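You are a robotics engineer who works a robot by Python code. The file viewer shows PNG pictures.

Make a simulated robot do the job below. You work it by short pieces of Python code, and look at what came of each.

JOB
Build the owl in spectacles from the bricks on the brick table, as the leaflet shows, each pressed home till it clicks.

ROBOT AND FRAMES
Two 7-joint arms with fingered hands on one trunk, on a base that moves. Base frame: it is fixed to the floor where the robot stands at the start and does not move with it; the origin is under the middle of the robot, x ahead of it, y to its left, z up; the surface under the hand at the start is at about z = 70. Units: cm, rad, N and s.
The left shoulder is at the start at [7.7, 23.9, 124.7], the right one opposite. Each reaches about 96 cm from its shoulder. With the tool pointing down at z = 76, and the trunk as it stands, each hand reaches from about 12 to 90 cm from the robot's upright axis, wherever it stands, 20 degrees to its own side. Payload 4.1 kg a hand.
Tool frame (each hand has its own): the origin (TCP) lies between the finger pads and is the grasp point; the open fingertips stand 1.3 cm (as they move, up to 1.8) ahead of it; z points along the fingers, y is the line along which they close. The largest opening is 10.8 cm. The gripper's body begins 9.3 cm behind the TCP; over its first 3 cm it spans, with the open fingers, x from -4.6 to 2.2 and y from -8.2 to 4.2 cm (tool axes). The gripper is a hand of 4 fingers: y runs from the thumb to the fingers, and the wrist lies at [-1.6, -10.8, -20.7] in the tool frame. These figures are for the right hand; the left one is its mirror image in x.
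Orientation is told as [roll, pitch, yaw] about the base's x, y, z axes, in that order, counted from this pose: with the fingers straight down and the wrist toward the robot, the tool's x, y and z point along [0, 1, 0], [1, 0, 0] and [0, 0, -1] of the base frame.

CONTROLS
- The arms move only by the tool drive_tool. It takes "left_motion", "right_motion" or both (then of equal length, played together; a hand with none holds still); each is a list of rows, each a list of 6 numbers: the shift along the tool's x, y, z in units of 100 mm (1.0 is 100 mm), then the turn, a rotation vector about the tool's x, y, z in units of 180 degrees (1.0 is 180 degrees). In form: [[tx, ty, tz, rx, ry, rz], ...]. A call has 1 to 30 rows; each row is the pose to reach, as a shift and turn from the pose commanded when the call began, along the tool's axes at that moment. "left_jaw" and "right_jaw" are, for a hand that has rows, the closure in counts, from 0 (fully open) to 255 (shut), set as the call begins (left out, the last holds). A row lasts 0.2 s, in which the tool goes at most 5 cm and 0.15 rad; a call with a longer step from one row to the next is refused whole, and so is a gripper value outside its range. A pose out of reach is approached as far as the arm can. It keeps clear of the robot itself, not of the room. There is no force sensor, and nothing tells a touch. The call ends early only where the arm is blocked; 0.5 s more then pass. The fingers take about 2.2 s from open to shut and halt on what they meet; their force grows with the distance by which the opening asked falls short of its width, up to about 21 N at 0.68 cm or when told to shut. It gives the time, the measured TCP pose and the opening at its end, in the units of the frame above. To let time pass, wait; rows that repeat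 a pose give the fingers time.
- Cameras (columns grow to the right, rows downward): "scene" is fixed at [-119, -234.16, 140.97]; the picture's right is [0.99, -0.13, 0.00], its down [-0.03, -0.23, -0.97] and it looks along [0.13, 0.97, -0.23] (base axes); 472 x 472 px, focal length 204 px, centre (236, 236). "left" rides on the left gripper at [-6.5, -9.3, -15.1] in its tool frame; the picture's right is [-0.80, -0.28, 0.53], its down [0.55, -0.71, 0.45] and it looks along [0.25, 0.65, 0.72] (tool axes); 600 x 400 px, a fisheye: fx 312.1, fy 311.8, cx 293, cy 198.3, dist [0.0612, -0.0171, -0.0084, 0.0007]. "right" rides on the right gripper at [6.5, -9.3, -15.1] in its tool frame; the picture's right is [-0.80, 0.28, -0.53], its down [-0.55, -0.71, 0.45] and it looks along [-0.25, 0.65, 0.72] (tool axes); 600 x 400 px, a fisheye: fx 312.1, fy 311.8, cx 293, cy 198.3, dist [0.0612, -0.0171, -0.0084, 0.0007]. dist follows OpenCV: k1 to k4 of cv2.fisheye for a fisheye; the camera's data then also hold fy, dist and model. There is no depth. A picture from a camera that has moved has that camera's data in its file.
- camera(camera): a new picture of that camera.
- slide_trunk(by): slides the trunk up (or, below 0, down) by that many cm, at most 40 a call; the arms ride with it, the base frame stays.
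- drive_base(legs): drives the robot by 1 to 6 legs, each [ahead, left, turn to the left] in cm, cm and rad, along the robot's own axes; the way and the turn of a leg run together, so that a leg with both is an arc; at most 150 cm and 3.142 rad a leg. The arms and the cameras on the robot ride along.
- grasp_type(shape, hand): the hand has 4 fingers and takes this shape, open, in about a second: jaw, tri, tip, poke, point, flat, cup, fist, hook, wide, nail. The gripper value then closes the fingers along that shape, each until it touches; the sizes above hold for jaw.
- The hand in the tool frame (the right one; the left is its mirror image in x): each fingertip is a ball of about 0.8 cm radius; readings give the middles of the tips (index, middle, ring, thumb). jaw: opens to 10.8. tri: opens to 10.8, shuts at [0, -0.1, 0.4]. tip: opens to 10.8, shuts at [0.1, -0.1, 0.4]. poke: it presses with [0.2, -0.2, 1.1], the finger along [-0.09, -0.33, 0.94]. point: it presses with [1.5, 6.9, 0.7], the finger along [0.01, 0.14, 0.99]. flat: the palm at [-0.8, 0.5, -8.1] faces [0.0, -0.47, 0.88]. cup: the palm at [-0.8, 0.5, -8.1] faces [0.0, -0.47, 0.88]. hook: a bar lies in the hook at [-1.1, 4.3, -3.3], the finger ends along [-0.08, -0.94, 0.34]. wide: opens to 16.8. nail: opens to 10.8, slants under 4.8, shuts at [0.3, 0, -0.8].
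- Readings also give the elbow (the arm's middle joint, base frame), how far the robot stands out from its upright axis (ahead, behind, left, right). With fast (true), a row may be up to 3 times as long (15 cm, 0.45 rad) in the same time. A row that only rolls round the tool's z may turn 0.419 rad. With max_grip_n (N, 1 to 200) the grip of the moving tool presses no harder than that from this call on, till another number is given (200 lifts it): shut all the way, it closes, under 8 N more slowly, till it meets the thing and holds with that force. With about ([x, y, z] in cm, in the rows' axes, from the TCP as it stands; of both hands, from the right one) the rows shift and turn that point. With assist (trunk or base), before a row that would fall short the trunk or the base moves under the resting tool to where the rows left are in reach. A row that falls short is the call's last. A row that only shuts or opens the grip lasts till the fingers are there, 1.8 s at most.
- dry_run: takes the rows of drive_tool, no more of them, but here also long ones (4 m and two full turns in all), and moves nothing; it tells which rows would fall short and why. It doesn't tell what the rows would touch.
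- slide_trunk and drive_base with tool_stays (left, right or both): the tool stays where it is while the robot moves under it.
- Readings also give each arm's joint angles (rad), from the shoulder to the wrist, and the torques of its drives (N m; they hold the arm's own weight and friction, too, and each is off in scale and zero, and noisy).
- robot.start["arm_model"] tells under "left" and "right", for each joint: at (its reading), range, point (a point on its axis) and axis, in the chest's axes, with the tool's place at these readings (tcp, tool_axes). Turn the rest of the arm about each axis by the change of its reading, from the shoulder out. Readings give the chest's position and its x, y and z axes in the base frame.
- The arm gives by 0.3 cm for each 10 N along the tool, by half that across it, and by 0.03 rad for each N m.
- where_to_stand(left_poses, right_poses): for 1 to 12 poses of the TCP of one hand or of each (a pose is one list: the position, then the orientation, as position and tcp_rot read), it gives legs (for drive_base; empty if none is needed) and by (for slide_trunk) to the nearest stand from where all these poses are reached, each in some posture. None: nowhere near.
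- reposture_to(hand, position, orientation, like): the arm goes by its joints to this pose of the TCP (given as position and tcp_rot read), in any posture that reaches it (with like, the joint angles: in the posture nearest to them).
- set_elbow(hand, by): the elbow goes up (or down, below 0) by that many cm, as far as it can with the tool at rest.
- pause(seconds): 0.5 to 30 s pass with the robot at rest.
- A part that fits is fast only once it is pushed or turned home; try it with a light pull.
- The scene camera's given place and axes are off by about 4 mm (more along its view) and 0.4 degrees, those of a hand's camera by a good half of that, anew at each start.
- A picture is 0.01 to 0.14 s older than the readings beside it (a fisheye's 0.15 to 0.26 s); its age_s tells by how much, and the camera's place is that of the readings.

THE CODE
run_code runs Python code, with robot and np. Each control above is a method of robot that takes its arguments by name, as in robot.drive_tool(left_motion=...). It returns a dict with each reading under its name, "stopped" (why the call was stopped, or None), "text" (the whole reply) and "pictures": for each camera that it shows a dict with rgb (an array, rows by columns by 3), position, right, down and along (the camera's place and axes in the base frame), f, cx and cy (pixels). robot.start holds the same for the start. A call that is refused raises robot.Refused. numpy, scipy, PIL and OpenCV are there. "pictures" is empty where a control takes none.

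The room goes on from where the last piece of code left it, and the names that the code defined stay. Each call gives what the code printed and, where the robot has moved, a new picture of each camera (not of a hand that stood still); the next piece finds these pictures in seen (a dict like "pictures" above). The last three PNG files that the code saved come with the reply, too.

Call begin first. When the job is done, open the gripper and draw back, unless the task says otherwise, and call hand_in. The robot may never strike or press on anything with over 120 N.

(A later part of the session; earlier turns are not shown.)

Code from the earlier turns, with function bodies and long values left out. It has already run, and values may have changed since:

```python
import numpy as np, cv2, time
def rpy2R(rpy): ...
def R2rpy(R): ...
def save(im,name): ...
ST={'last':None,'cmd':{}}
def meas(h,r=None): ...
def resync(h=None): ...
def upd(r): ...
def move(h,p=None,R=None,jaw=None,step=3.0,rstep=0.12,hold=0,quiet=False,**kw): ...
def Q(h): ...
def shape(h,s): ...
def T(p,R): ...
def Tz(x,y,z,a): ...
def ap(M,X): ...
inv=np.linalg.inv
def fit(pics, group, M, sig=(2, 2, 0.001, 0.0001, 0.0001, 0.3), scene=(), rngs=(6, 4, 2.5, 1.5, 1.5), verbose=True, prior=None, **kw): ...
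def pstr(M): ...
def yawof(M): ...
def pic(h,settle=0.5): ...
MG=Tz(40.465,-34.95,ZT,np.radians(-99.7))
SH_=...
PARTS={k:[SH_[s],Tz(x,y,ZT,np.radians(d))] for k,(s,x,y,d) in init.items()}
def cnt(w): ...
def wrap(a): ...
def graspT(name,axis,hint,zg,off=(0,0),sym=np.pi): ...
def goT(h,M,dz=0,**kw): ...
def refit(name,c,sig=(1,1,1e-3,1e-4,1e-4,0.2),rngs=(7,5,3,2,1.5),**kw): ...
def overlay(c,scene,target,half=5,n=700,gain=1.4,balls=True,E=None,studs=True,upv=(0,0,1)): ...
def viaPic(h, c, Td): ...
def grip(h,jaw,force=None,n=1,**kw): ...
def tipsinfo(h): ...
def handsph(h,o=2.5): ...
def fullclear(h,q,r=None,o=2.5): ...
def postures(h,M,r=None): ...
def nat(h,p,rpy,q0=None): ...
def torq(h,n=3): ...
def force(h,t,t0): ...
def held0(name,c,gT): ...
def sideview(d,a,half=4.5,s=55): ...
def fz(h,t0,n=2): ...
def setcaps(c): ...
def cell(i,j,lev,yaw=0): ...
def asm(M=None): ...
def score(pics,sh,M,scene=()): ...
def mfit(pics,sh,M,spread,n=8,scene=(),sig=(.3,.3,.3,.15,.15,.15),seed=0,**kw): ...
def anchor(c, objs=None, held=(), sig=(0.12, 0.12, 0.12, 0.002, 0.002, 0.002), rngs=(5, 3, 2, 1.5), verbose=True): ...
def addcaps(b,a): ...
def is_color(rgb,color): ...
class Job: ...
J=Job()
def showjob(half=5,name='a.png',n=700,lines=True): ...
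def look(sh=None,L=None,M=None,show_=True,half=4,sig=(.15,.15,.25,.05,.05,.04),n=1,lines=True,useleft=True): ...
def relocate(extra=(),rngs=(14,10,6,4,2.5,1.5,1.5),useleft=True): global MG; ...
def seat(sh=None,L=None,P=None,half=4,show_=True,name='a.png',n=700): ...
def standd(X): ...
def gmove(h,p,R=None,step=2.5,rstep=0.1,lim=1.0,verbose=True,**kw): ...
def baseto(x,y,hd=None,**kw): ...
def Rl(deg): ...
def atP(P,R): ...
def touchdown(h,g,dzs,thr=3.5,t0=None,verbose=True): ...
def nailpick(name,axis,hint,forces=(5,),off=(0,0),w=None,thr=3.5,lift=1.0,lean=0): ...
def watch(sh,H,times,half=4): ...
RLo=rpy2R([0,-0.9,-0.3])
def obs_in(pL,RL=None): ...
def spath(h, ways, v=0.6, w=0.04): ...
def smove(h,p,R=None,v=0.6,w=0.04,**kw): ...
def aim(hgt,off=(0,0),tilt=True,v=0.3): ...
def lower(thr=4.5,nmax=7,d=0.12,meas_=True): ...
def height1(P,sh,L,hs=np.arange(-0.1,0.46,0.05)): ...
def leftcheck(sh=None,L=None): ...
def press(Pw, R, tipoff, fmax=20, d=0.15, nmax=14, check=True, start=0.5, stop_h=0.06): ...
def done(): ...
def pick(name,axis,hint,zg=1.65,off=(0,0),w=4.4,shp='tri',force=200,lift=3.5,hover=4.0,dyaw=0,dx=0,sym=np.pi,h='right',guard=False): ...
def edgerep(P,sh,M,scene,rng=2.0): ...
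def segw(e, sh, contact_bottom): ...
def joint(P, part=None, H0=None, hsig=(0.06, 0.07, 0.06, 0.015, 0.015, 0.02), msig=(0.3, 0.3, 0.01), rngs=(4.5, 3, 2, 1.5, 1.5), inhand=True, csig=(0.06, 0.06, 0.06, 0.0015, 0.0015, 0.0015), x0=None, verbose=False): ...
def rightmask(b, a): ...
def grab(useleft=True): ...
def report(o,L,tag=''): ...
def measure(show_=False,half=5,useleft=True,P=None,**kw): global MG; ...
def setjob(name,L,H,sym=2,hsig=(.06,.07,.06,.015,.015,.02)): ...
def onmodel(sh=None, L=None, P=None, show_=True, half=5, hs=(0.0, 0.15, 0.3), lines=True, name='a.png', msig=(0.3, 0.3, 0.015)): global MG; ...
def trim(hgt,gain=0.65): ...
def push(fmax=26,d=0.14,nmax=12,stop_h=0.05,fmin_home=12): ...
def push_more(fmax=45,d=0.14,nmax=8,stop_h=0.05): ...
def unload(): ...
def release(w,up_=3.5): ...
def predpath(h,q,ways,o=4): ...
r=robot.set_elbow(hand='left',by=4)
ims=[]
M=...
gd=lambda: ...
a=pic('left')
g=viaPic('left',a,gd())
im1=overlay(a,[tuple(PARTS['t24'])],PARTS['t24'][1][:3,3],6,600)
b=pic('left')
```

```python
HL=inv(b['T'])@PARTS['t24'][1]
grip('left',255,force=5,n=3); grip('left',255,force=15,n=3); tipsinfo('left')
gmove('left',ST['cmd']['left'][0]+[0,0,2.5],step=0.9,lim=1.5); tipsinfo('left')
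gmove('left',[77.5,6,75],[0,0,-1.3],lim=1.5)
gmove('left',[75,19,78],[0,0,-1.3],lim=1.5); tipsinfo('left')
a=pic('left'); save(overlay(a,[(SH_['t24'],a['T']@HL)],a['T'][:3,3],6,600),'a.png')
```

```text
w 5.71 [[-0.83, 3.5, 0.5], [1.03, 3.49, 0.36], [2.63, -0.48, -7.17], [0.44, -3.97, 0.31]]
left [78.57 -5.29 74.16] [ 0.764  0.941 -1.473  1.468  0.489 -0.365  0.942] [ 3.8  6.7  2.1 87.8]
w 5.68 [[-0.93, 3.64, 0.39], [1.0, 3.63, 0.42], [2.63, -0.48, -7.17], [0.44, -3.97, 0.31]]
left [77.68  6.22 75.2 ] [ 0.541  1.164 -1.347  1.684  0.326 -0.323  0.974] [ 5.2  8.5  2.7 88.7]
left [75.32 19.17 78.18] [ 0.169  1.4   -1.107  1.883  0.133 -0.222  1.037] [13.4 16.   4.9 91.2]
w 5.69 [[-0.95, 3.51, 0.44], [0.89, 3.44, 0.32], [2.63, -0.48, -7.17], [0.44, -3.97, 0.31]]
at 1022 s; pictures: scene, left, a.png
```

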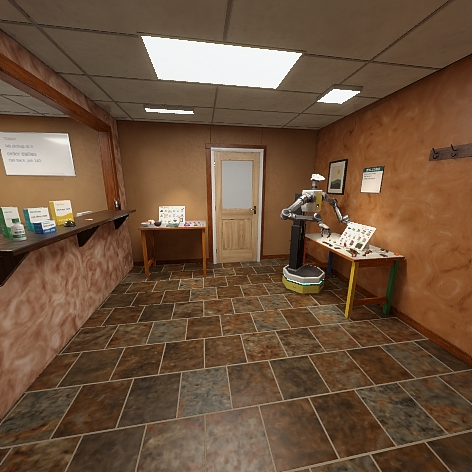

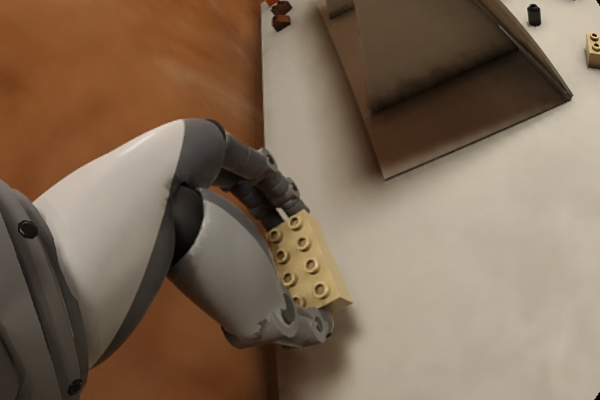

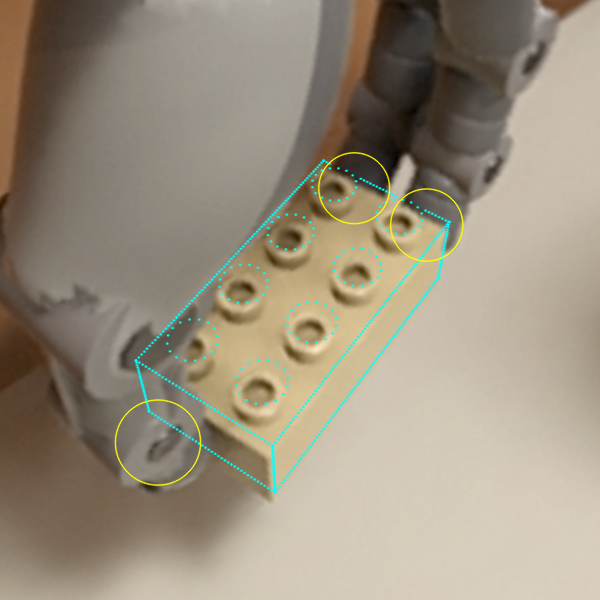

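```python
gmove('left',[66,23,81],[0,0,-1.2],lim=2)
r=robot.set_elbow(hand='left',by=-8); upd(r); resync('left'); print(Q('left'))
gmove('left',[58,21,82],[0,0,-1.05],lim=2); tipsinfo('left')
print(meas('right')[0],ST['last']['robot x, y, heading'],ST['last']['stands out'])
baseto(-10,21); print(ST['last']['robot x, y, heading'],meas('left')[0],meas('right')[0]); tipsinfo('left')
```

```text
left [66.16 23.47 81.1 ] [-0.232  1.426 -0.831  2.161 -0.147 -0.433  1.243] [10.3 17.9 13.7 93.9]
[-0.457  1.138 -0.414  2.241  0.347 -0.625  0.545]
left [58.15 20.8  81.9 ] [-0.51   0.857 -0.473  2.4    0.033 -0.932  0.661] [ 6.1 15.2 21.7 96. ]
w 5.64 [[-0.95, 3.51, 0.44], [0.89, 3.44, 0.32], [2.63, -0.48, -7.17], [0.44, -3.97, 0.31]]
[  8.18 -29.3   88.24] [13.26, 24.25, -0.844] [43.3, 28.9, 59.3, 64.1]
None [-9.53, 20.88, -0.847] [35.18, 17.38, 81.94] [-14.89, -32.53, 88.23]
[-9.53, 20.88, -0.847] [35.18 17.38 81.94] [-14.89 -32.53  88.23]
w 5.62 [[-0.95, 3.51, 0.44], [0.89, 3.44, 0.32], [2.63, -0.48, -7.17], [0.44, -3.97, 0.31]]
at 1034 s; pictures: scene, right, left
```

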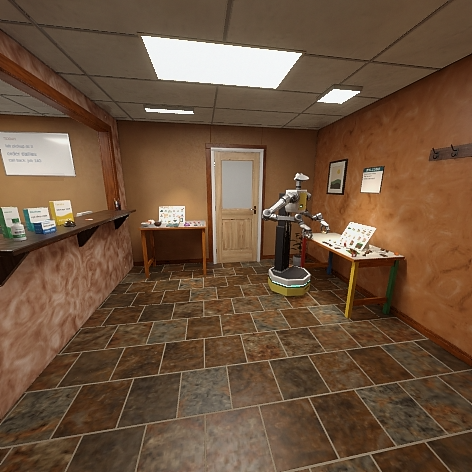

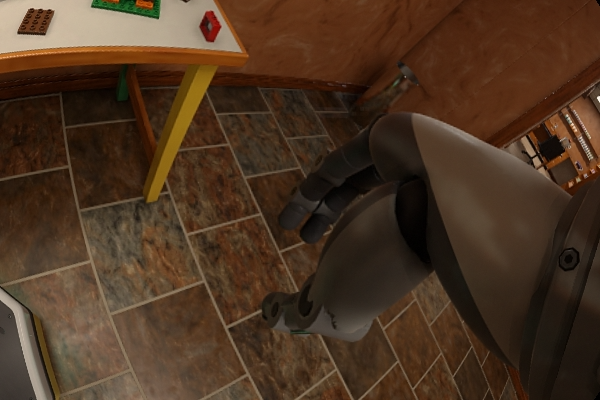

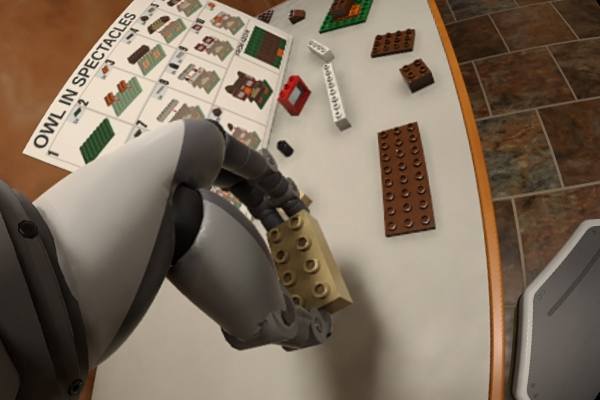

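```python
baseto(-9.53,20.88,0.0); print(ST['last']['robot x, y, heading'],meas('left')[0],meas('right')[0])
baseto(-10,-19.5); print(ST['last']['robot x, y, heading'],meas('left'),meas('right')); tipsinfo('left')
print(Q('left'),Q('right'),ST['last']['chest position'])
predpath('left',Q('left'),[([29,-10,80],-0.7),([29.5,-28,76],-1.0),([29.5,-28,71.65],-1.0)])
```

```text
None [-9.58, 21.06, -0.005] [22.96, 51.94, 82.01] [26.75, -18.73, 88.25]
[-9.58, 21.06, -0.005] [22.96 51.94 82.01] [ 26.75 -18.73  88.25]
None [-9.92, -19.46, 0.001] [22.34, 11.76, 81.92] [26.78, -58.91, 88.19]
[-9.92, -19.46, 0.001] (array([22.34, 11.76, 81.92]), array([[ 0.19673145,  0.98043058,  0.00725345],
       [ 0.98045282, -0.19670251, -0.00451503],
       [-0.0029999 ,  0.00799991, -0.9999635 ]])) (array([ 26.78, -58.91,  88.19]), array([[-9.91997864e-04,  9.99991500e-01,  4.00197933e-03],
       [ 9.99997508e-01,  9.99991833e-04, -1.99599769e-03],
       [-1.99998267e-03,  3.99998933e-03, -9.99990000e-01]]))
w 5.64 [[-0.78, 3.43, 0.33], [0.89, 3.44, 0.32], [2.63, -0.48, -7.17], [0.44, -3.97, 0.31]]
[-0.51   0.859 -0.473  2.4    0.035 -0.932  0.661] [-0.49   1.023 -0.237  2.436  0.248 -1.021  0.829] [-9.79, -19.38, 129.02]
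[ 29 -10  80] [ 0.03  0.58 -0.92  2.24  0.12 -1.17  0.41] 0.0 [20.  26.1 51.3 88.2]
[ 29.5 -28.   76. ] [ 0.25  0.25 -1.14  1.89  0.15 -1.12  0.29] 0.0 [19.5 26.9 51.4 85.4]
[ 29.5 -28.   71.6] [ 0.22  0.24 -1.16  1.77  0.13 -1.    0.27] 0.0 [18.2 27.9 51.4 84.5]
at 1040 s; pictures: scene, right, left
```

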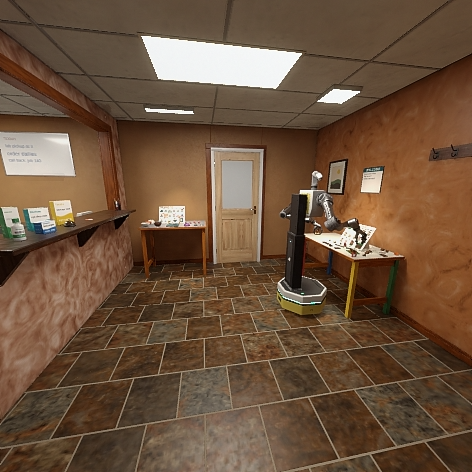

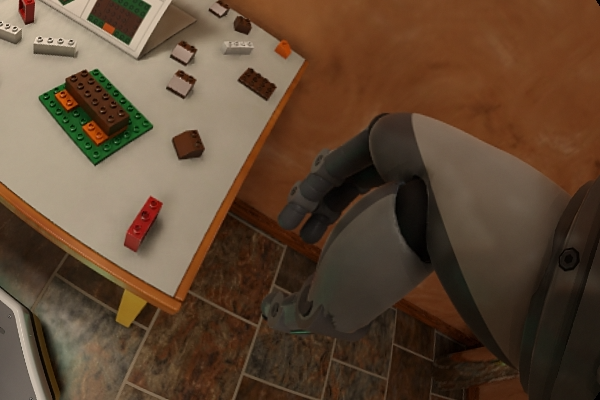

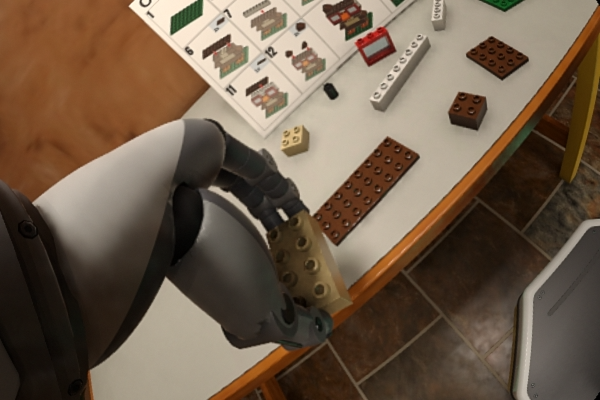

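```python
move('left',[29,-8,80],[0,0,-0.7],quiet=True,step=2.5)
smove('left',[29.5,-27.5,74],rpy2R([0,0,-1.0]),v=1.2)
a=pic('left'); M=mfit(a,SH_['t24'],a['T']@HL,(.1,.1,.1,.03,.03,.03),n=5); HL=inv(a['T'])@M; print(pstr(HL))
low=ap(M,np.array([[x,y,0] for x in(-3.2,3.2) for y in (-1.6,1.6)]))[:,2]; print(low.round(2))
save(overlay(a,[(SH_['t24'],M)]+asm(),a['T'][:3,3],8,700),'a.png')
```

```text
Traceback (most recent call last):
  File "code119", line 3, in <module>
    a=pic('left'); M=mfit(a,SH_['t24'],a['T']@HL,(.1,.1,.1,.03,.03,.03),n=5); HL=inv(a['T'])@M; print(pstr(HL))
                     ~~~~^^^^^^^^^^^^^^^^^^^^^^^^^^^^^^^^^^^^^^^^^^^^^^^^^^^
  File "code47", line 14, in mfit
    sc=score(pics,sh,M1,scene)
  File "code47", line 5, in score
    e=find_edges(p,sh,M,scene,rng=1.5); r=eres(p,M,e)
TypeError: string indices must be integers, not 'str'
at 1048 s; pictures: scene, left
```

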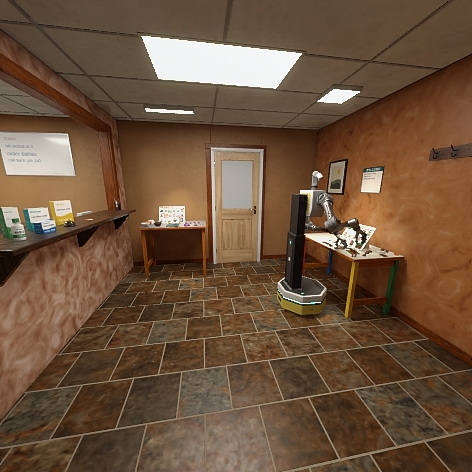

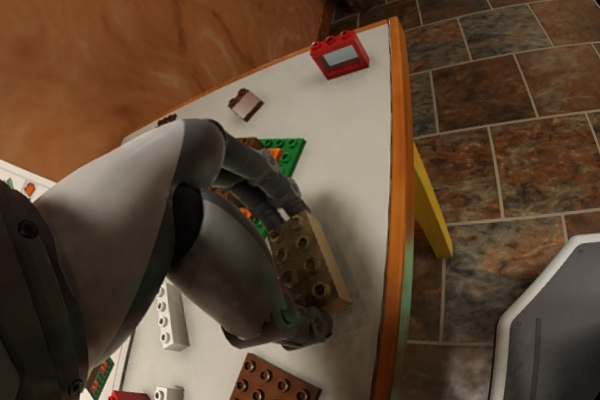

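```python
g=T([29.5,-27.5,71.65],rpy2R([0,0,-1.0]))
goT('left',g,0.8,step=0.6,quiet=True)
dz,t0=touchdown('left',g,np.arange(0.5,-0.2,-0.12),thr=3.0)
grip('left',cnt(7.6),n=3); tipsinfo('left')
smove('left',ST['cmd']['left'][0]+[0,0,4.5],v=0.8)
a=pic('left'); PARTS['t24'][1]=Tz(29.5,-27.5,70,-1.0); refit('t24',a)
save(overlay(a,[tuple(PARTS['t24'])]+asm(),PARTS['t24'][1][:3,3],8,700),'a.png')
move('left',[30,-8,86],[0,0,-0.7],quiet=True)
shape('left','fist')
```

```text
touch 0.50:72.12/-0.2 0.38:72.07/0.1 0.26:71.75/0.4 0.14:71.88/1.0 0.02:71.67/0.4 -0.10:71.73/3.7
w 7.73 [[-0.93, 4.57, 0.53], [0.92, 4.52, 0.39], [2.67, -0.77, -6.02], [0.46, -4.59, 0.27]]
fit [29.514 -27.499 70.000 | -0.0 0.0 -58.07] n 188 med 0.09 sd [0.013 0.015 0.001 0.    0.    0.004]
at 1065 s; pictures: scene, left, a.png
```

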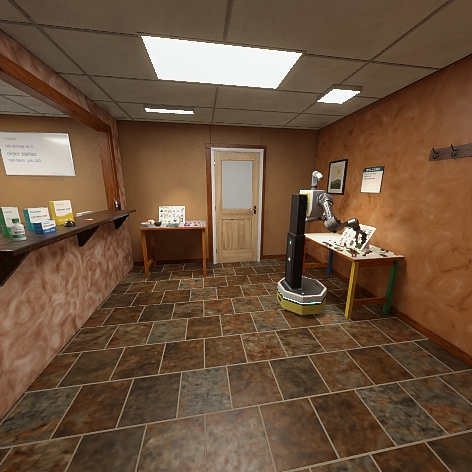

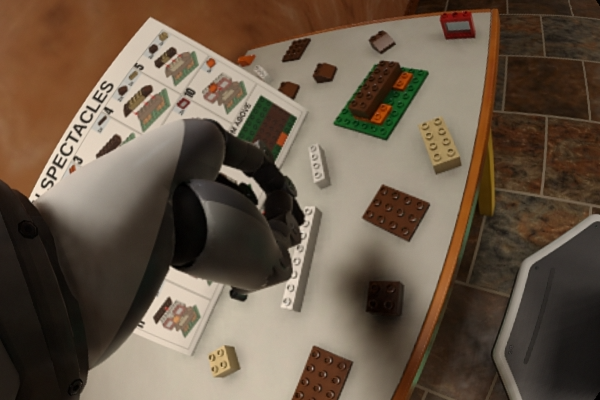

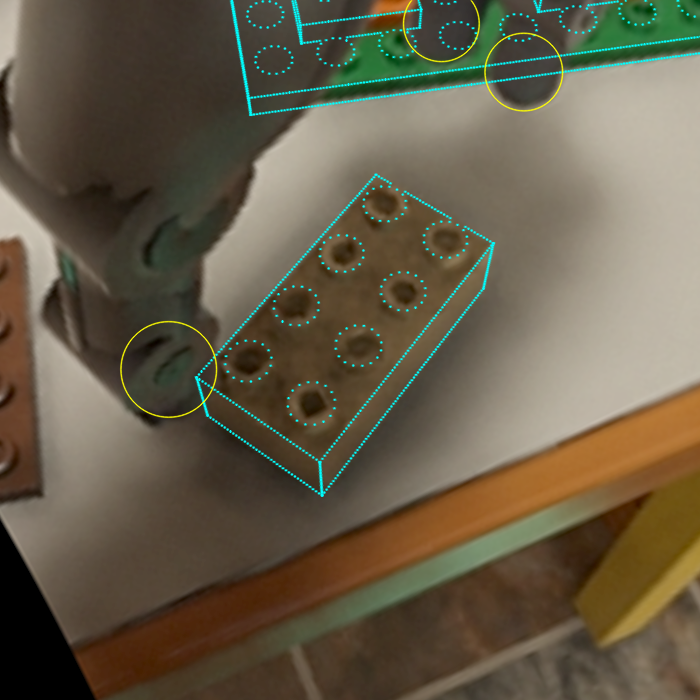

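```python
move('left',[30,10,88],[0,0,-0.5],quiet=True)
print(Q('right'))
move('right',[29,-42,82],[0,0,0.3],quiet=True); print(Q('right'))
H=pick('t24','y',0.55,w=4.6); print(pstr(H),Q('right'))
a=pic('right'); save(overlay(a,[(SH_['t24'],a['T']@H)],a['T'][:3,3],5,700),'a.png')
```

```text
[-0.489  1.023 -0.237  2.436  0.248 -1.021  0.829]
[-0.18   0.747 -0.695  2.353  0.035 -1.157  0.667]
fit [29.537 -27.310 70.000 | -0.0 0.0 -57.78] n 180 med 0.11 sd [0.006 0.006 0.001 0.    0.    0.003]
grasp err [0.15 0.01 0.04]
w 2.56 [[1.03, 2.09, 0.32], [-0.84, 1.94, 0.39], [-2.72, -0.49, -6.99], [-0.15, -2.21, 0.29]]
[-0.078 -0.098 1.613 | -179.9 0.2 179.89] [-0.017  0.503 -0.965  2.086 -0.061 -1.089  0.553]
at 1079 s; pictures: scene, right, left, a.png
```

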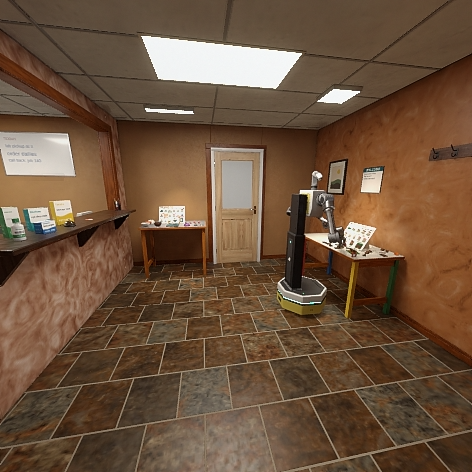

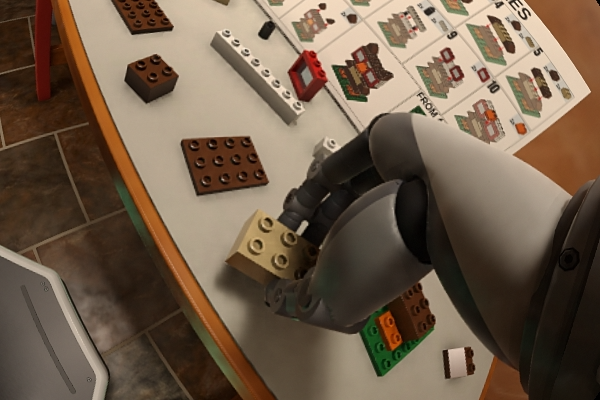

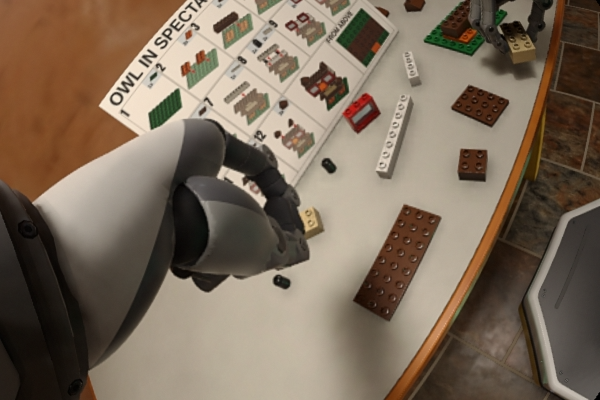

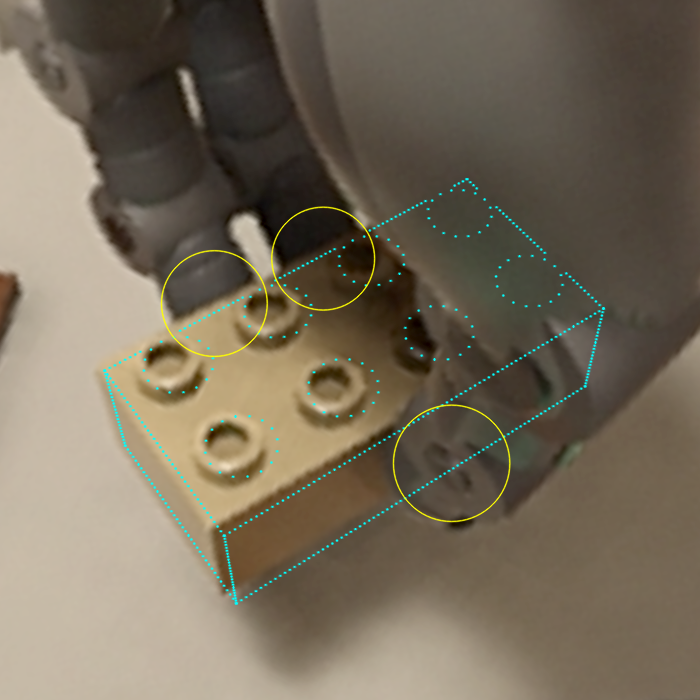

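```python
YM=yawof(MG)+np.pi/2
def toolfor(L,H,sym=2,hint=None):
    hint=yawof(MG)+np.pi/2 if hint is None else hint
    c=[MG@L@Tz(0,0,0,2*np.pi*k/sym)@inv(H) for k in range(sym)]
    return min(c,key=lambda M:abs(wrap(R2rpy(M[:3,:3])[2]-hint)))
def carry(L,H,hgt=2.0,sym=2,hint=None,over=None,v=1.2):
    M=toolfor(L,H,sym,hint); p=ST['cmd']['right'][0]; z=max(p[2],M[2,3]+(hgt+1 if over is None else over))
    if z>p[2]+0.3: smove('right',[p[0],p[1],z],v=1.0)
    smove('right',[M[0,3],M[1,3],z],M[:3,:3],v=v,w=0.06)
    smove('right',M[:3,3]+[0,0,hgt],M[:3,:3],v=0.6); print('right',meas('right')[0],Q('right'))
L=cell(3.5,2.5,5)
carry(L,H,hgt=1.8)
print(R2rpy(RLo))
obs_in([39,-20,81])
setjob('t24',L,H,sym=2,hsig=(0.12,0.1,0.08,0.02,0.02,0.03))
measure(True,7)
```

```text
right [ 40.45 -34.75  76.57] [ 0.028  0.253 -0.667  1.881 -0.295 -1.353  0.951]
[-2.77555756e-17 -9.00000000e-01 -3.00000000e-01]
left [ 38.97 -19.98  80.98] [-0.117  0.251 -0.763  1.564 -1.939 -0.482  2.107] [-5.28, 11.94, 91.68] [14.8 20.1 44.8 75.5]
   off [-0.15  0.14  1.78] rot [-0.5  0.1 -0.6] | dH [ 0.1   0.11 -0.04] [0.1 0.1 0.5] | dG [ 0.02 -0.04] 0.0 | zmax 1.1 n 288
at 1090 s; pictures: scene, right, left, a.png
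```

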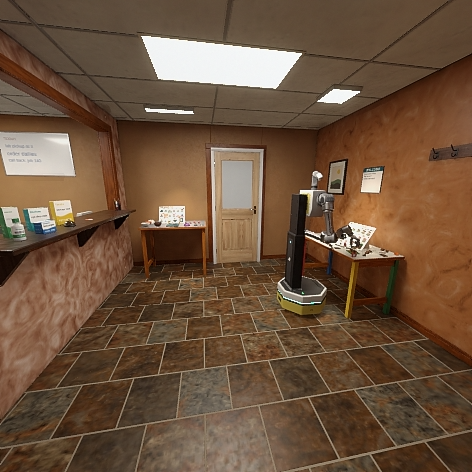

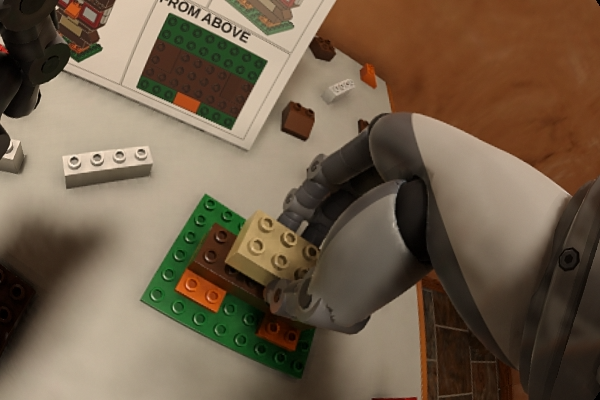

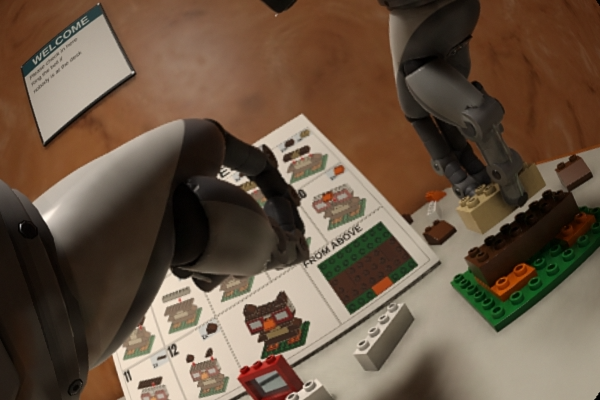

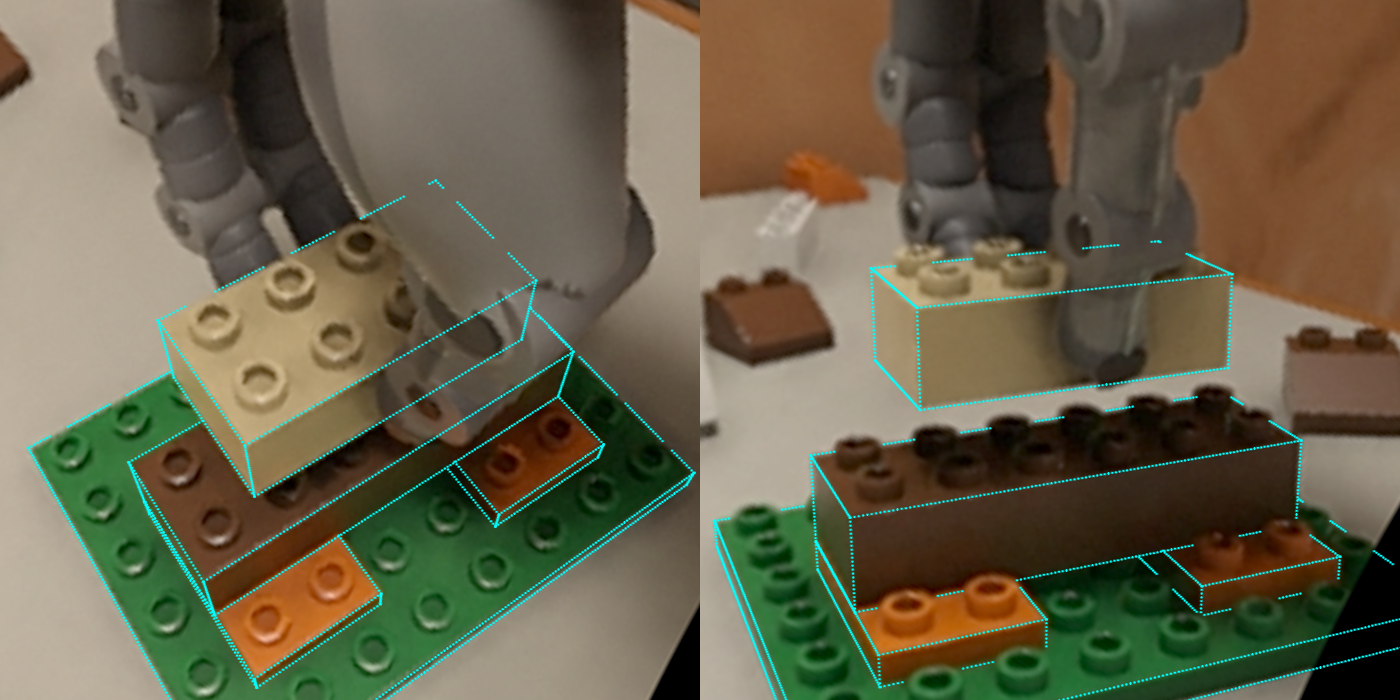

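```python
def lineup():
    aim(1.0); measure(); aim(0.65); measure(); trim(0.55); measure()
    for i in range(2):
        if np.abs(J.err[:2]).max()>0.09: trim(0.52); measure()
lineup()
push(fmax=26)
showjob(6)
```

```text
off [-0.15 -0.07  1.08] rot [-0.2  0.2 -0.1] | dH [ 0.1   0.11 -0.02] [0.2 0.2 0.5] | dG [-0.04  0.01] -0.0 | zmax 0.8 n 287
   off [-0.03  0.01  0.73] rot [ 0.3 -0.2 -0.1] | dH [ 0.1   0.1  -0.04] [0.3 0.3 0.5] | dG [0.06 0.01] 0.0 | zmax 1.3 n 288
   off [0.07 0.09 0.49] rot [ 0.3 -0.3 -0.2] | dH [ 0.1   0.11 -0.02] [0.3 0.1 0.6] | dG [-0.    0.02] 0.1 | zmax 0.8 n 299
   off [0.05 0.01 0.5 ] rot [-0.4  0.2  0.4] | dH [ 0.1   0.1  -0.04] [0.2 0.2 0.6] | dG [-0.01 -0.06] -0.0 | zmax 1.3 n 296
F [ 0.1 -0.1 -0.1]   off [0.01 0.   0.4 ] rot [-0.4 -0.1  0.1] | dH [ 0.08  0.11 -0.03] [ 0.3 -0.2  1. ] | dG [-0.02 -0.05] -0.0 | zmax 1.1 n 280
F [ 0.1 -0.   3.6]   off [ 0.   -0.    0.37] rot [-0.3 -0.  -0. ] | dH [ 0.08  0.13 -0.02] [ 0.3 -0.   1. ] | dG [0.05 0.02] 0.1 | zmax 0.7 n 285
F [-0.9 -0.4  6.7]   off [ 0.   -0.01  0.35] rot [-0.2 -0.1 -0.1] | dH [ 0.08  0.11 -0.05] [ 0.2 -0.1  1. ] | dG [-0.04  0.02] 0.0 | zmax 0.6 n 280
F [-2.6 -0.8 12.6]   off [0.   0.01 0.33] rot [-0.  -0.1 -0. ] | dH [-0.01 -0.01 -0.05] [-0.1 -0.1 -0.1] | dG [0.01 0.  ] -0.1 | zmax 1.5 n 275
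F [-3.9 -2.3 13.5]   off [0.01 0.01 0.33] rot [-0.1 -0.1 -0. ] | dH [-0.02 -0.    0.  ] [-0. -0. -0.] | dG [-0.    0.01] -0.0 | zmax 1.5 n 269
F [-4.5 -1.3 16. ]   off [0.01 0.01 0.32] rot [-0.  -0.1 -0. ] | dH [-0.   -0.   -0.01] [ 0.  -0.   0.1] | dG [0.01 0.01] 0.0 | zmax 1.5 n 272
F [-4.8 -2.2 21.8]   off [0.01 0.01 0.31] rot [ 0.1 -0.2 -0.1] | dH [ 0.01  0.01 -0.01] [-0.  -0.2  0. ] | dG [-0.01 -0.05] 0.0 | zmax 0.7 n 282
F [-5.6 -2.2 25.1]   off [0.01 0.02 0.29] rot [ 0.1 -0.1 -0. ] | dH [-0.    0.01 -0.01] [ 0.   0.1 -0.1] | dG [-0.02 -0.  ] 0.0 | zmax 1.2 n 281
F [-7.8 -1.7 26.3]   off [0.01 0.02 0.2 ] rot [ 0.1 -1.6  0. ] | dH [-0.03 -0.02 -0.03] [ 0.  -1.4  0. ] | dG [0.02 0.08] 0.0 | zmax 1.9 n 260
at 1119 s; pictures: scene, right, a.png
```

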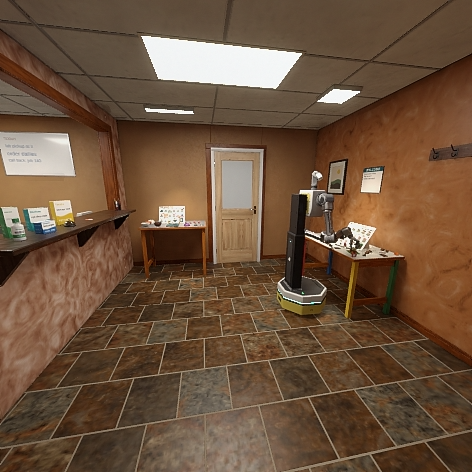

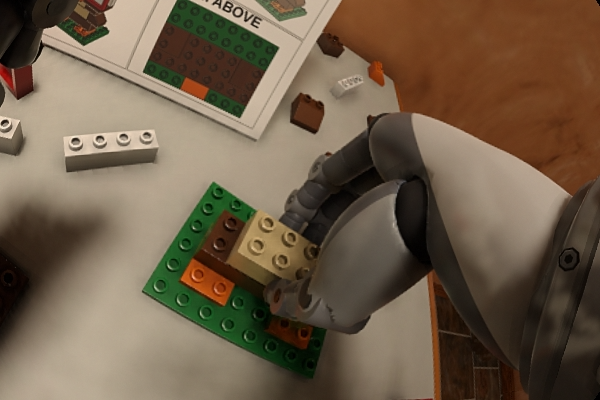

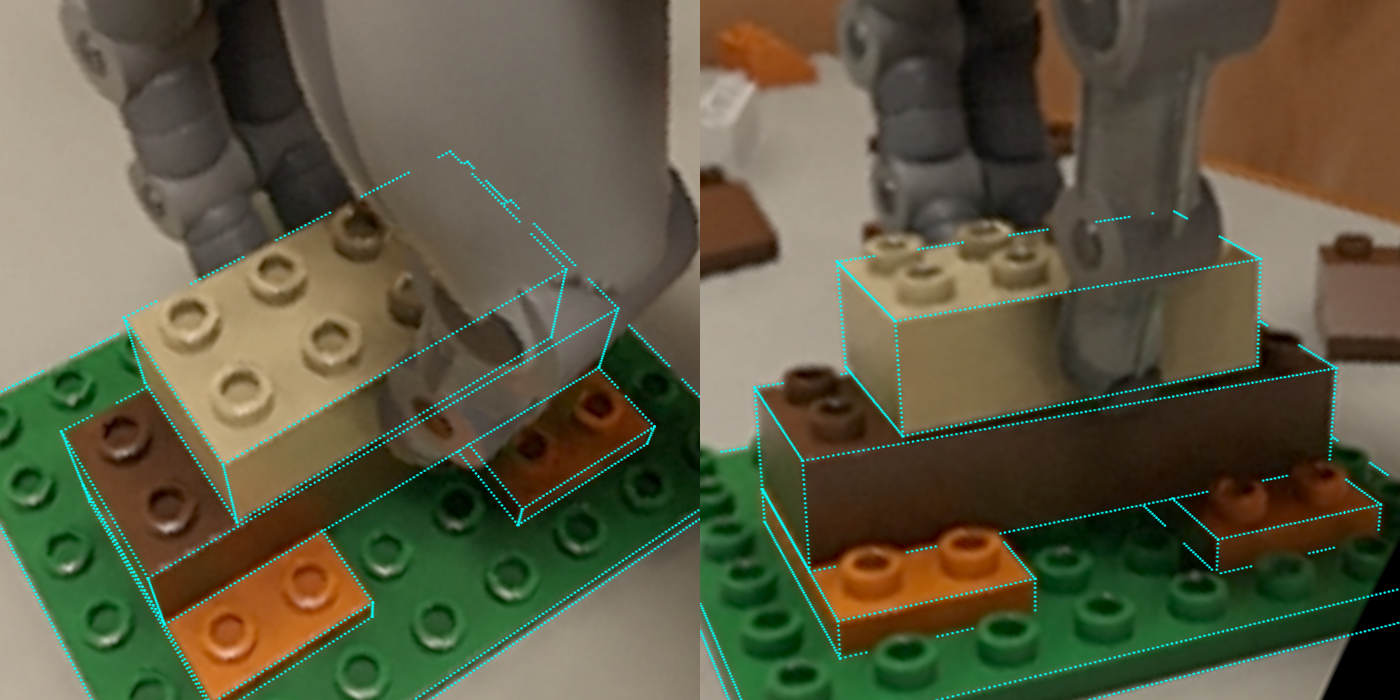

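```python
push_more(fmax=40,nmax=7)
showjob(6,lines=False)
```

```text
F [-8.1 -2.4 26.3]   off [0.02 0.02 0.03] rot [ 0. -1. -0.] | dH [-0.   -0.01  0.  ] [0.  0.5 0. ] | dG [-0.02  0.  ] -0.0 | zmax 1.8 n 264
at 1121 s; pictures: scene, a.png
```

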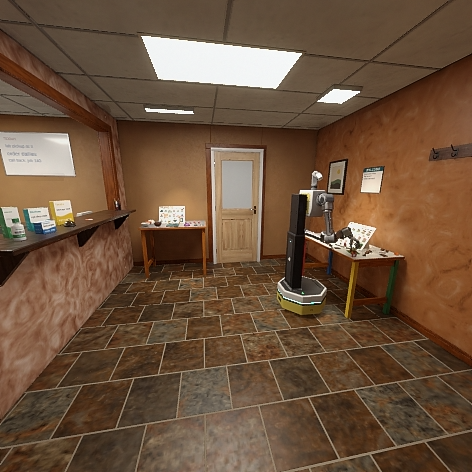

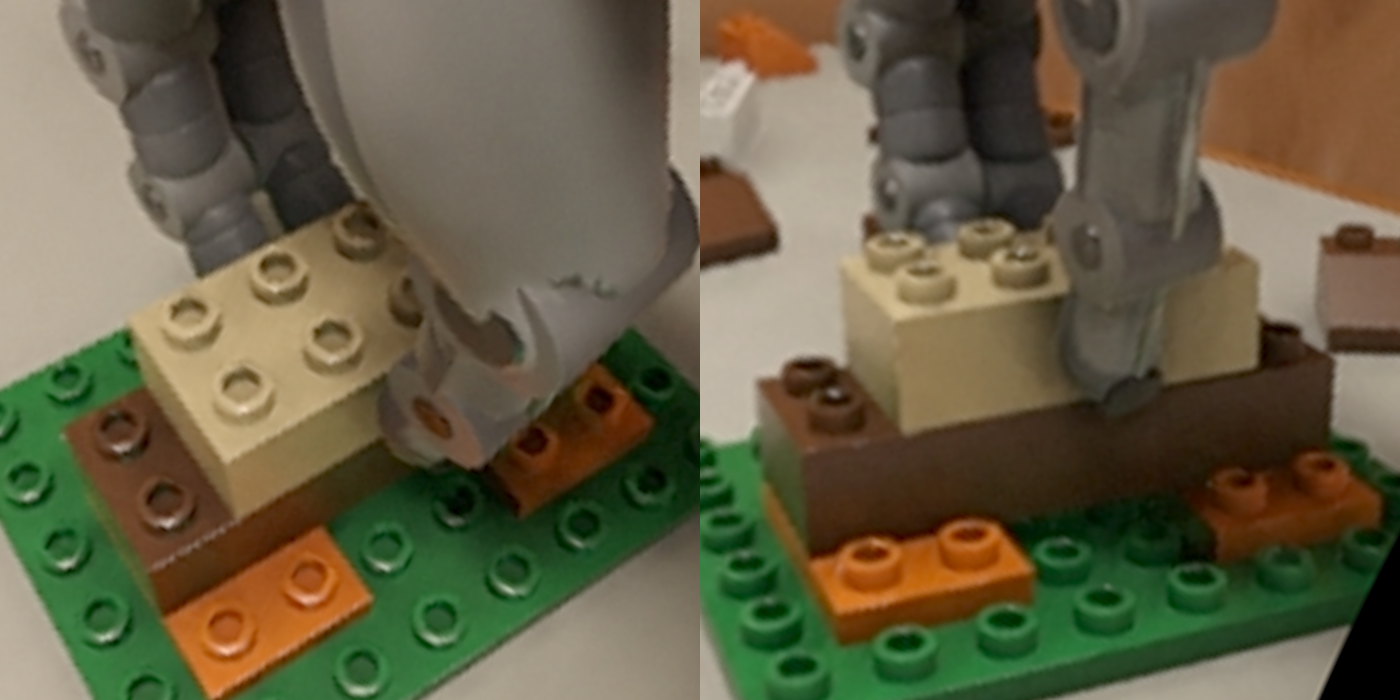

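```python
push_more(fmax=32,nmax=2,stop_h=-1)
release(4.8)
onmodel(half=6)
```

```text
F [-7.2 -2.7 27.7]   off [ 0.01  0.01 -0.01] rot [-0.  -0.2 -0.2] | dH [ 0.02 -0.   -0.02] [0.1 0.8 0.2] | dG [-0.    0.04] 0.0 | zmax 1.7 n 266
F [-7.6 -2.9 31.6]   off [ 0.01  0.01 -0.01] rot [-0.1 -0.2 -0.3] | dH [-0.   -0.   -0.03] [0.2 0.  0. ] | dG [-0.    0.01] -0.0 | zmax 1.7 n 266
unloaded [-0.1 -0.2  0.4]
  seat off [ 0.   -0.    0.01] rot [ 0.2 -0.1 -0.1] | dH [ 0.   -0.   -0.29] [ 0.2 -0.1 -0.1] | dG [-0.   -0.06] 0.2 | zmax 1.2 n 366
   corner heights [-0.    0.01  0.01  0.02] [983, 985, 987]
at 1135 s; pictures: scene, right, a.png
```

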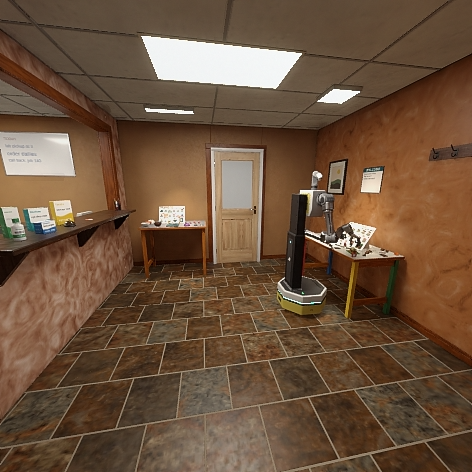

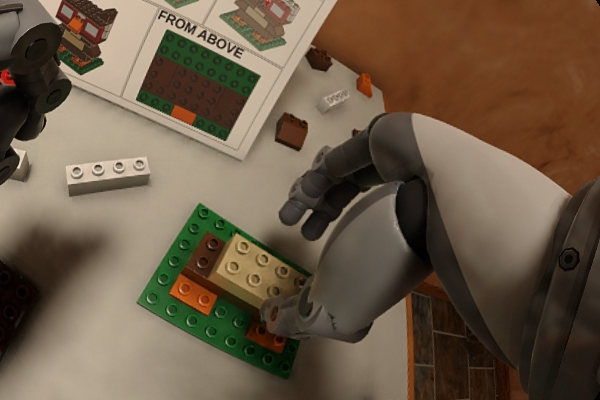

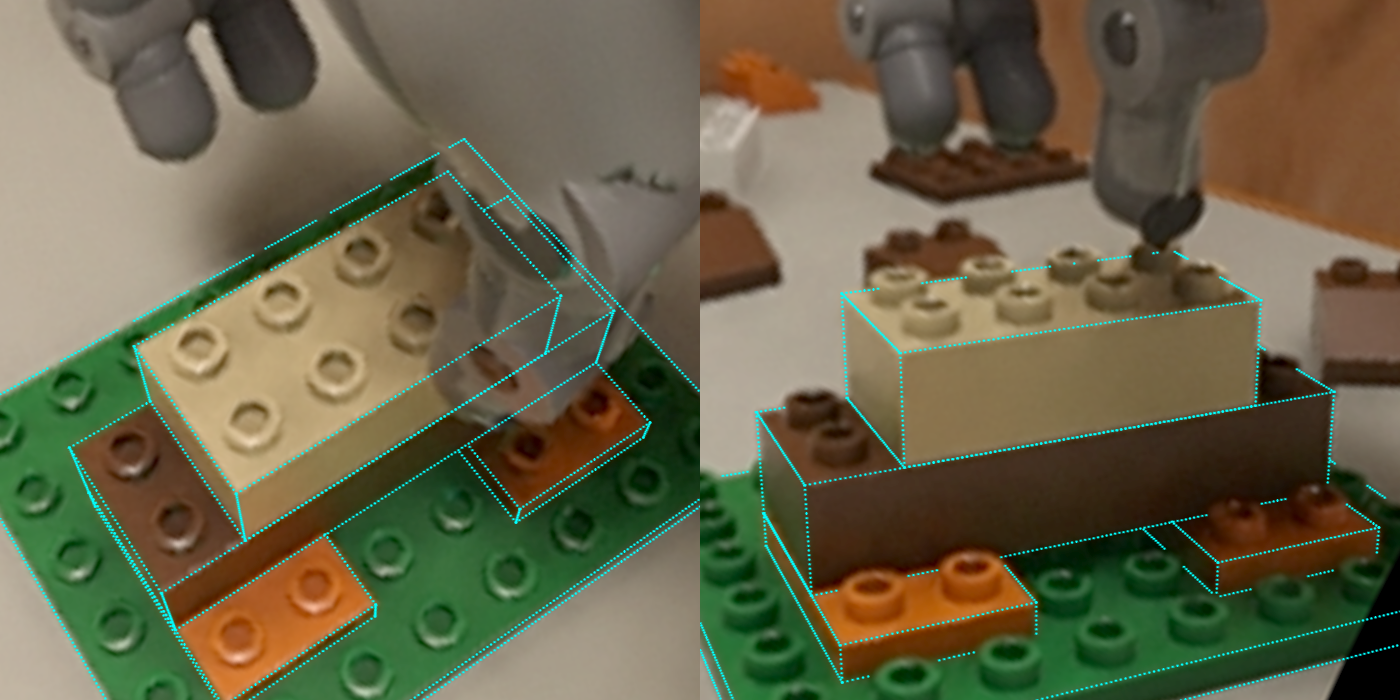

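```python
done()
move('left',[34,-10,86],RLo,quiet=True)
smove('right',ST['cmd']['right'][0]+[0,0,3],v=1)
print(pstr(MG))
print(robot.start['arm_model']['right'])
for n,y in [('s2',-84),('s3',-86),('s1',50),('s2',96)]:
    M=T(PARTS[n][1][:3,3]+[0,0,1.6],rpy2R([0,0,np.radians(y)]))
    print(n,y); 
    try: print(postures('right',M))
    except Exception as e: print(e)
```

```text
[40.208 -34.966 70.001 | -0.0 -0.0 -101.69]
{'at': [0.15813, 1.52786, -0.29095, 2.34066, 0.91839, -1.08891, 0.97913], 'range': [[-1.15192, 2.96706], [-0.40143, 2.56563], [-2.56563, 2.56563], [0.03491, 2.51327], [-2.86234, 2.86234], [-2.00713, 2.00713], [-3.00197, 3.00197]], 'point': [[6.67, -16.33, 0.08], [7.02, -23.68, 0.12], [7.63, -35.14, -0.3], [12.17, -61.71, -1.72], [21.57, -56.07, -2.87], [40.99, -43.16, -1.22], [44.32, -43.18, -5.59]], 'axis': [[-0.0008, -0.9548, 0.2973], [-0.9871, -0.0468, -0.1529], [0.053, -0.9979, -0.0369], [0.1386, -0.0292, 0.9899], [0.6732, 0.7359, -0.0725], [0.6614, -0.5553, 0.5042], [0.6051, -0.0022, -0.7961]], 'slides': [False, False, False, False, False, False, False], 'tcp': [51.9, -41.61, -21.87], 'tool_axes': [[-0.001, 1.0, -0.0035], [1.0, 0.001, 0.0042], [0.0042, -0.0035, -1.0]]}
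s2 -84
[(array([ 0.5 , -0.02, -0.39,  0.98, -0.4 , -1.66,  1.96]), np.float64(0.34), array([ 1. ,  5.4, 26.8, 84.5]), array([ 18., -40.,  97.])), (array([ 0.55,  0.15, -0.7 ,  1.06, -0.07, -1.74,  2.14]), np.float64(0.27), array([ 1. ,  5.4, 26.8, 84.8]), array([ 20., -45.,  98.])), (array([ 0.82,  0.41, -1.36,  1.22,  0.62, -1.68,  2.57]), np.float64(0.33), array([ 1. ,  5.4, 26.8, 86.1]), array([ 27., -52., 106.])), (array([ 1.19,  0.42, -2.01,  1.3 ,  1.15, -1.35,  2.87]), np.float64(0.13), array([ 1. ,  5.4, 26.8, 87.3]), array([ 34., -49., 116.])), (array([ 0.91,  0.44, -1.53,  1.25,  0.77, -1.61,  2.67]), np.float64(0.34), array([ 1. ,  5.4, 26.8, 86.5]), array([ 29., -52., 108.])), (array([ 0.54,  0.14, -0.29,  1.15,  2.81,  1.75, -1.39]), np.float64(0.05), array([ 1. ,  5.4, 26.8, 87.4]), array([ 20., -46.,  98.])), (array([ 1.12,  0.41, -1.71,  0.89, -2.09,  1.39, -0.71]), np.float64(0.62), array([ 1. ,  5.4, 26.8, 87.6]), array([ 34., -49., 114.]))]
s3 -86
[(array([ 0.84, -0.06, -0.59,  0.44, -0.08, -1.49,  2.16]), np.float64(0.34), array([-1.2,  1.9, 19.9, 84.9]), array([ 27., -35., 105.])), (array([ 0.85,  0.01, -0.86,  0.53,  0.19, -1.53,  2.23]), np.float64(0.41), array([-1.2,  1.9, 19.9, 85.1]), array([ 27., -37., 105.])), (array([ 0.91,  0.12, -1.25,  0.65,  0.58, -1.54,  2.38]), np.float64(0.47), array([-1.2,  1.9, 19.9, 85.5]), array([ 29., -40., 106.])), (array([ 1.06,  0.19, -1.71,  0.76,  1.03, -1.43,  2.54]), np.float64(0.46), array([-1.2,  1.9, 19.9, 86. ]), array([ 32., -41., 110.])), (array([ 1.1 ,  0.19, -1.79,  0.77,  1.11, -1.4 ,  2.57]), np.float64(0.43), array([-1.2,  1.9, 19.9, 86.1]), array([ 32., -41., 111.])), (array([ 0.85,  0.04, -0.23,  0.57,  2.81,  1.54, -1.26]), np.float64(0.05), array([-1.2,  1.9, 19.9, 87.4]), array([ 29., -39.,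 106.])), (array([ 1.11,  0.1 , -1.47,  0.26, -2.21,  1.33, -1.03]), np.float64(0.23), array([-1.2,  1.9, 19.9, 87.5]), array([ 32., -37., 112.]))]
s1 50
[(array([ 0.22,  0.81, -0.71,  1.7 ,  0.97, -0.74, -0.33]), np.float64(0.81), array([11.5, 25.9, 37.5, 87.8]), array([  8., -69., 103.])), (array([ 0.74,  1.05, -1.67,  1.6 ,  0.29, -0.1 ,  0.83]), np.float64(0.89), array([11.5, 25.9, 37.5, 85.3]), array([ 19., -72., 115.])), (array([ 0.76,  1.05, -1.72,  1.49, -0.26,  0.01,  1.4 ]), np.float64(0.85), array([11.5, 25.9, 37.5, 84.2]), array([ 19., -72., 116.])), (array([ 0.76,  1.04, -1.71,  1.47, -0.34,  0.03,  1.48]), np.float64(0.85), array([11.5, 25.9, 37.5, 84.2]), array([ 19., -72., 116.])), (array([ 0.53,  1.02, -1.3 ,  1.7 ,  0.84, -0.35,  0.13]), np.float64(0.81), array([11.5, 25.9, 37.5, 87.8]), array([ 15., -73., 111.])), (array([ 1.17,  0.95, -2.04,  1.6 ,  2.81,  0.11, -1.34]), np.float64(0.05), array([11.5, 25.9, 37.5, 87.4]), array([ 28., -67., 123.])), (array([ 1.15,  0.94, -2.05,  1.41, -2.53, -0.09, -2.28]), np.float64(0.33), array([11.5, 25.9, 37.5, 87.5]), array([ 28., -67., 123.]))]
s2 96
[(array([ 0.59,  0.35, -0.32,  1.03,  1.15, -1.44, -1.49]), np.float64(0.57), array([ 2.3, 15.2, 27.5, 87.4]), array([ 22., -53., 101.])), (array([ 0.99,  0.63, -1.86,  0.73, -0.34,  0.88,  1.05]), np.float64(0.69), array([ 2.3, 15.2, 27.3, 84.7]), array([ 30., -58., 113.])), (array([ 1.  ,  0.63, -1.92,  0.74, -0.27,  0.86,  1.03]), np.float64(0.65), array([ 2.3, 15.2, 27.2, 84.8]), array([ 30., -58., 113.])), (array([ 1.06,  0.62, -2.09,  0.79, -0.08,  0.83,  0.95]), np.float64(0.48), array([ 2.3, 15.2, 27.2, 85. ]), array([ 31., -58., 115.])), (array([ 1.22,  0.55, -2.52,  0.92,  0.49,  0.78,  0.68]), np.float64(0.05), array([ 2.3, 15.2, 27. , 85.8]), array([ 34.,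 -55., 118.])), (array([ 0.97,  0.66, -1.43,  1.02,  2.16, -0.87, -1.55]), np.float64(0.7), array([ 2.3, 15.2, 27.6, 87.4]), array([ 30., -59., 114.])), (array([ 1.29,  0.42, -2.44,  0.72, -2.81, -0.88, -2.16]), np.float64(0.05), array([ 2.3, 15.2, 24.6, 87.5]), array([ 35., -49., 119.]))]
at 1138 s; pictures: scene, right, left
```

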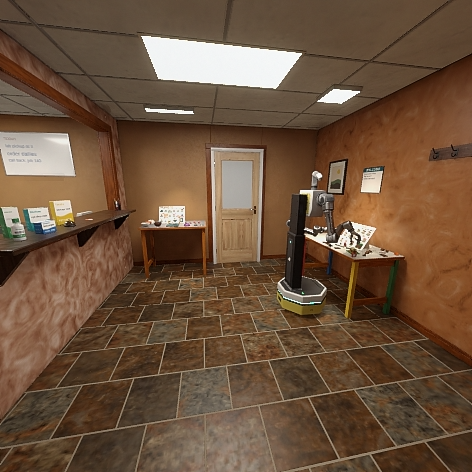

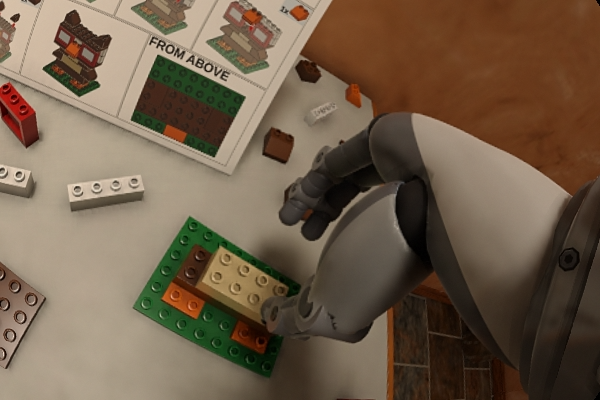

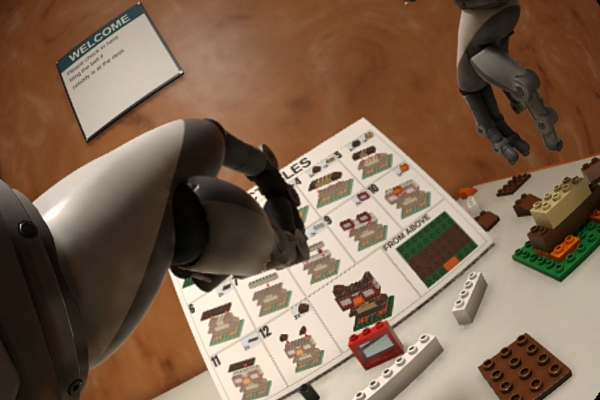

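```python
smove('right',[42,-45,80],rpy2R([0,0,0.6]),v=1.5,w=0.08); print(Q('right'))
H=pick('s1','y',0.87,zg=1.55,off=(-0.6,0),w=4.2,shp='tip'); print(pstr(H),Q('right'))
a=pic('right'); save(overlay(a,[(SH_['sl'],a['T']@H)],a['T'][:3,3],5,700),'a.png')
```

```text
[ 0.124  0.808 -0.625  2.025  0.565 -0.946  0.237]
fit [43.854 -47.339 70.000 | 0.0 -0.0 140.46] n 157 med 0.24 sd [0.009 0.008 0.001 0.    0.    0.007]
grasp err [ 0.06 -0.08 -0.07]
w 2.69 [[0.02, 2.16, 0.36], [-0.93, -0.24, -6.31], [-2.74, -0.4, -7.15], [-0.04, -2.03, 0.3]]
[0.499 0.065 1.624 | 180.0 -0.2 0.04] [ 0.274  0.908 -0.766  1.792  0.986 -0.726 -0.225]
at 1154 s; pictures: scene, right, a.png
```

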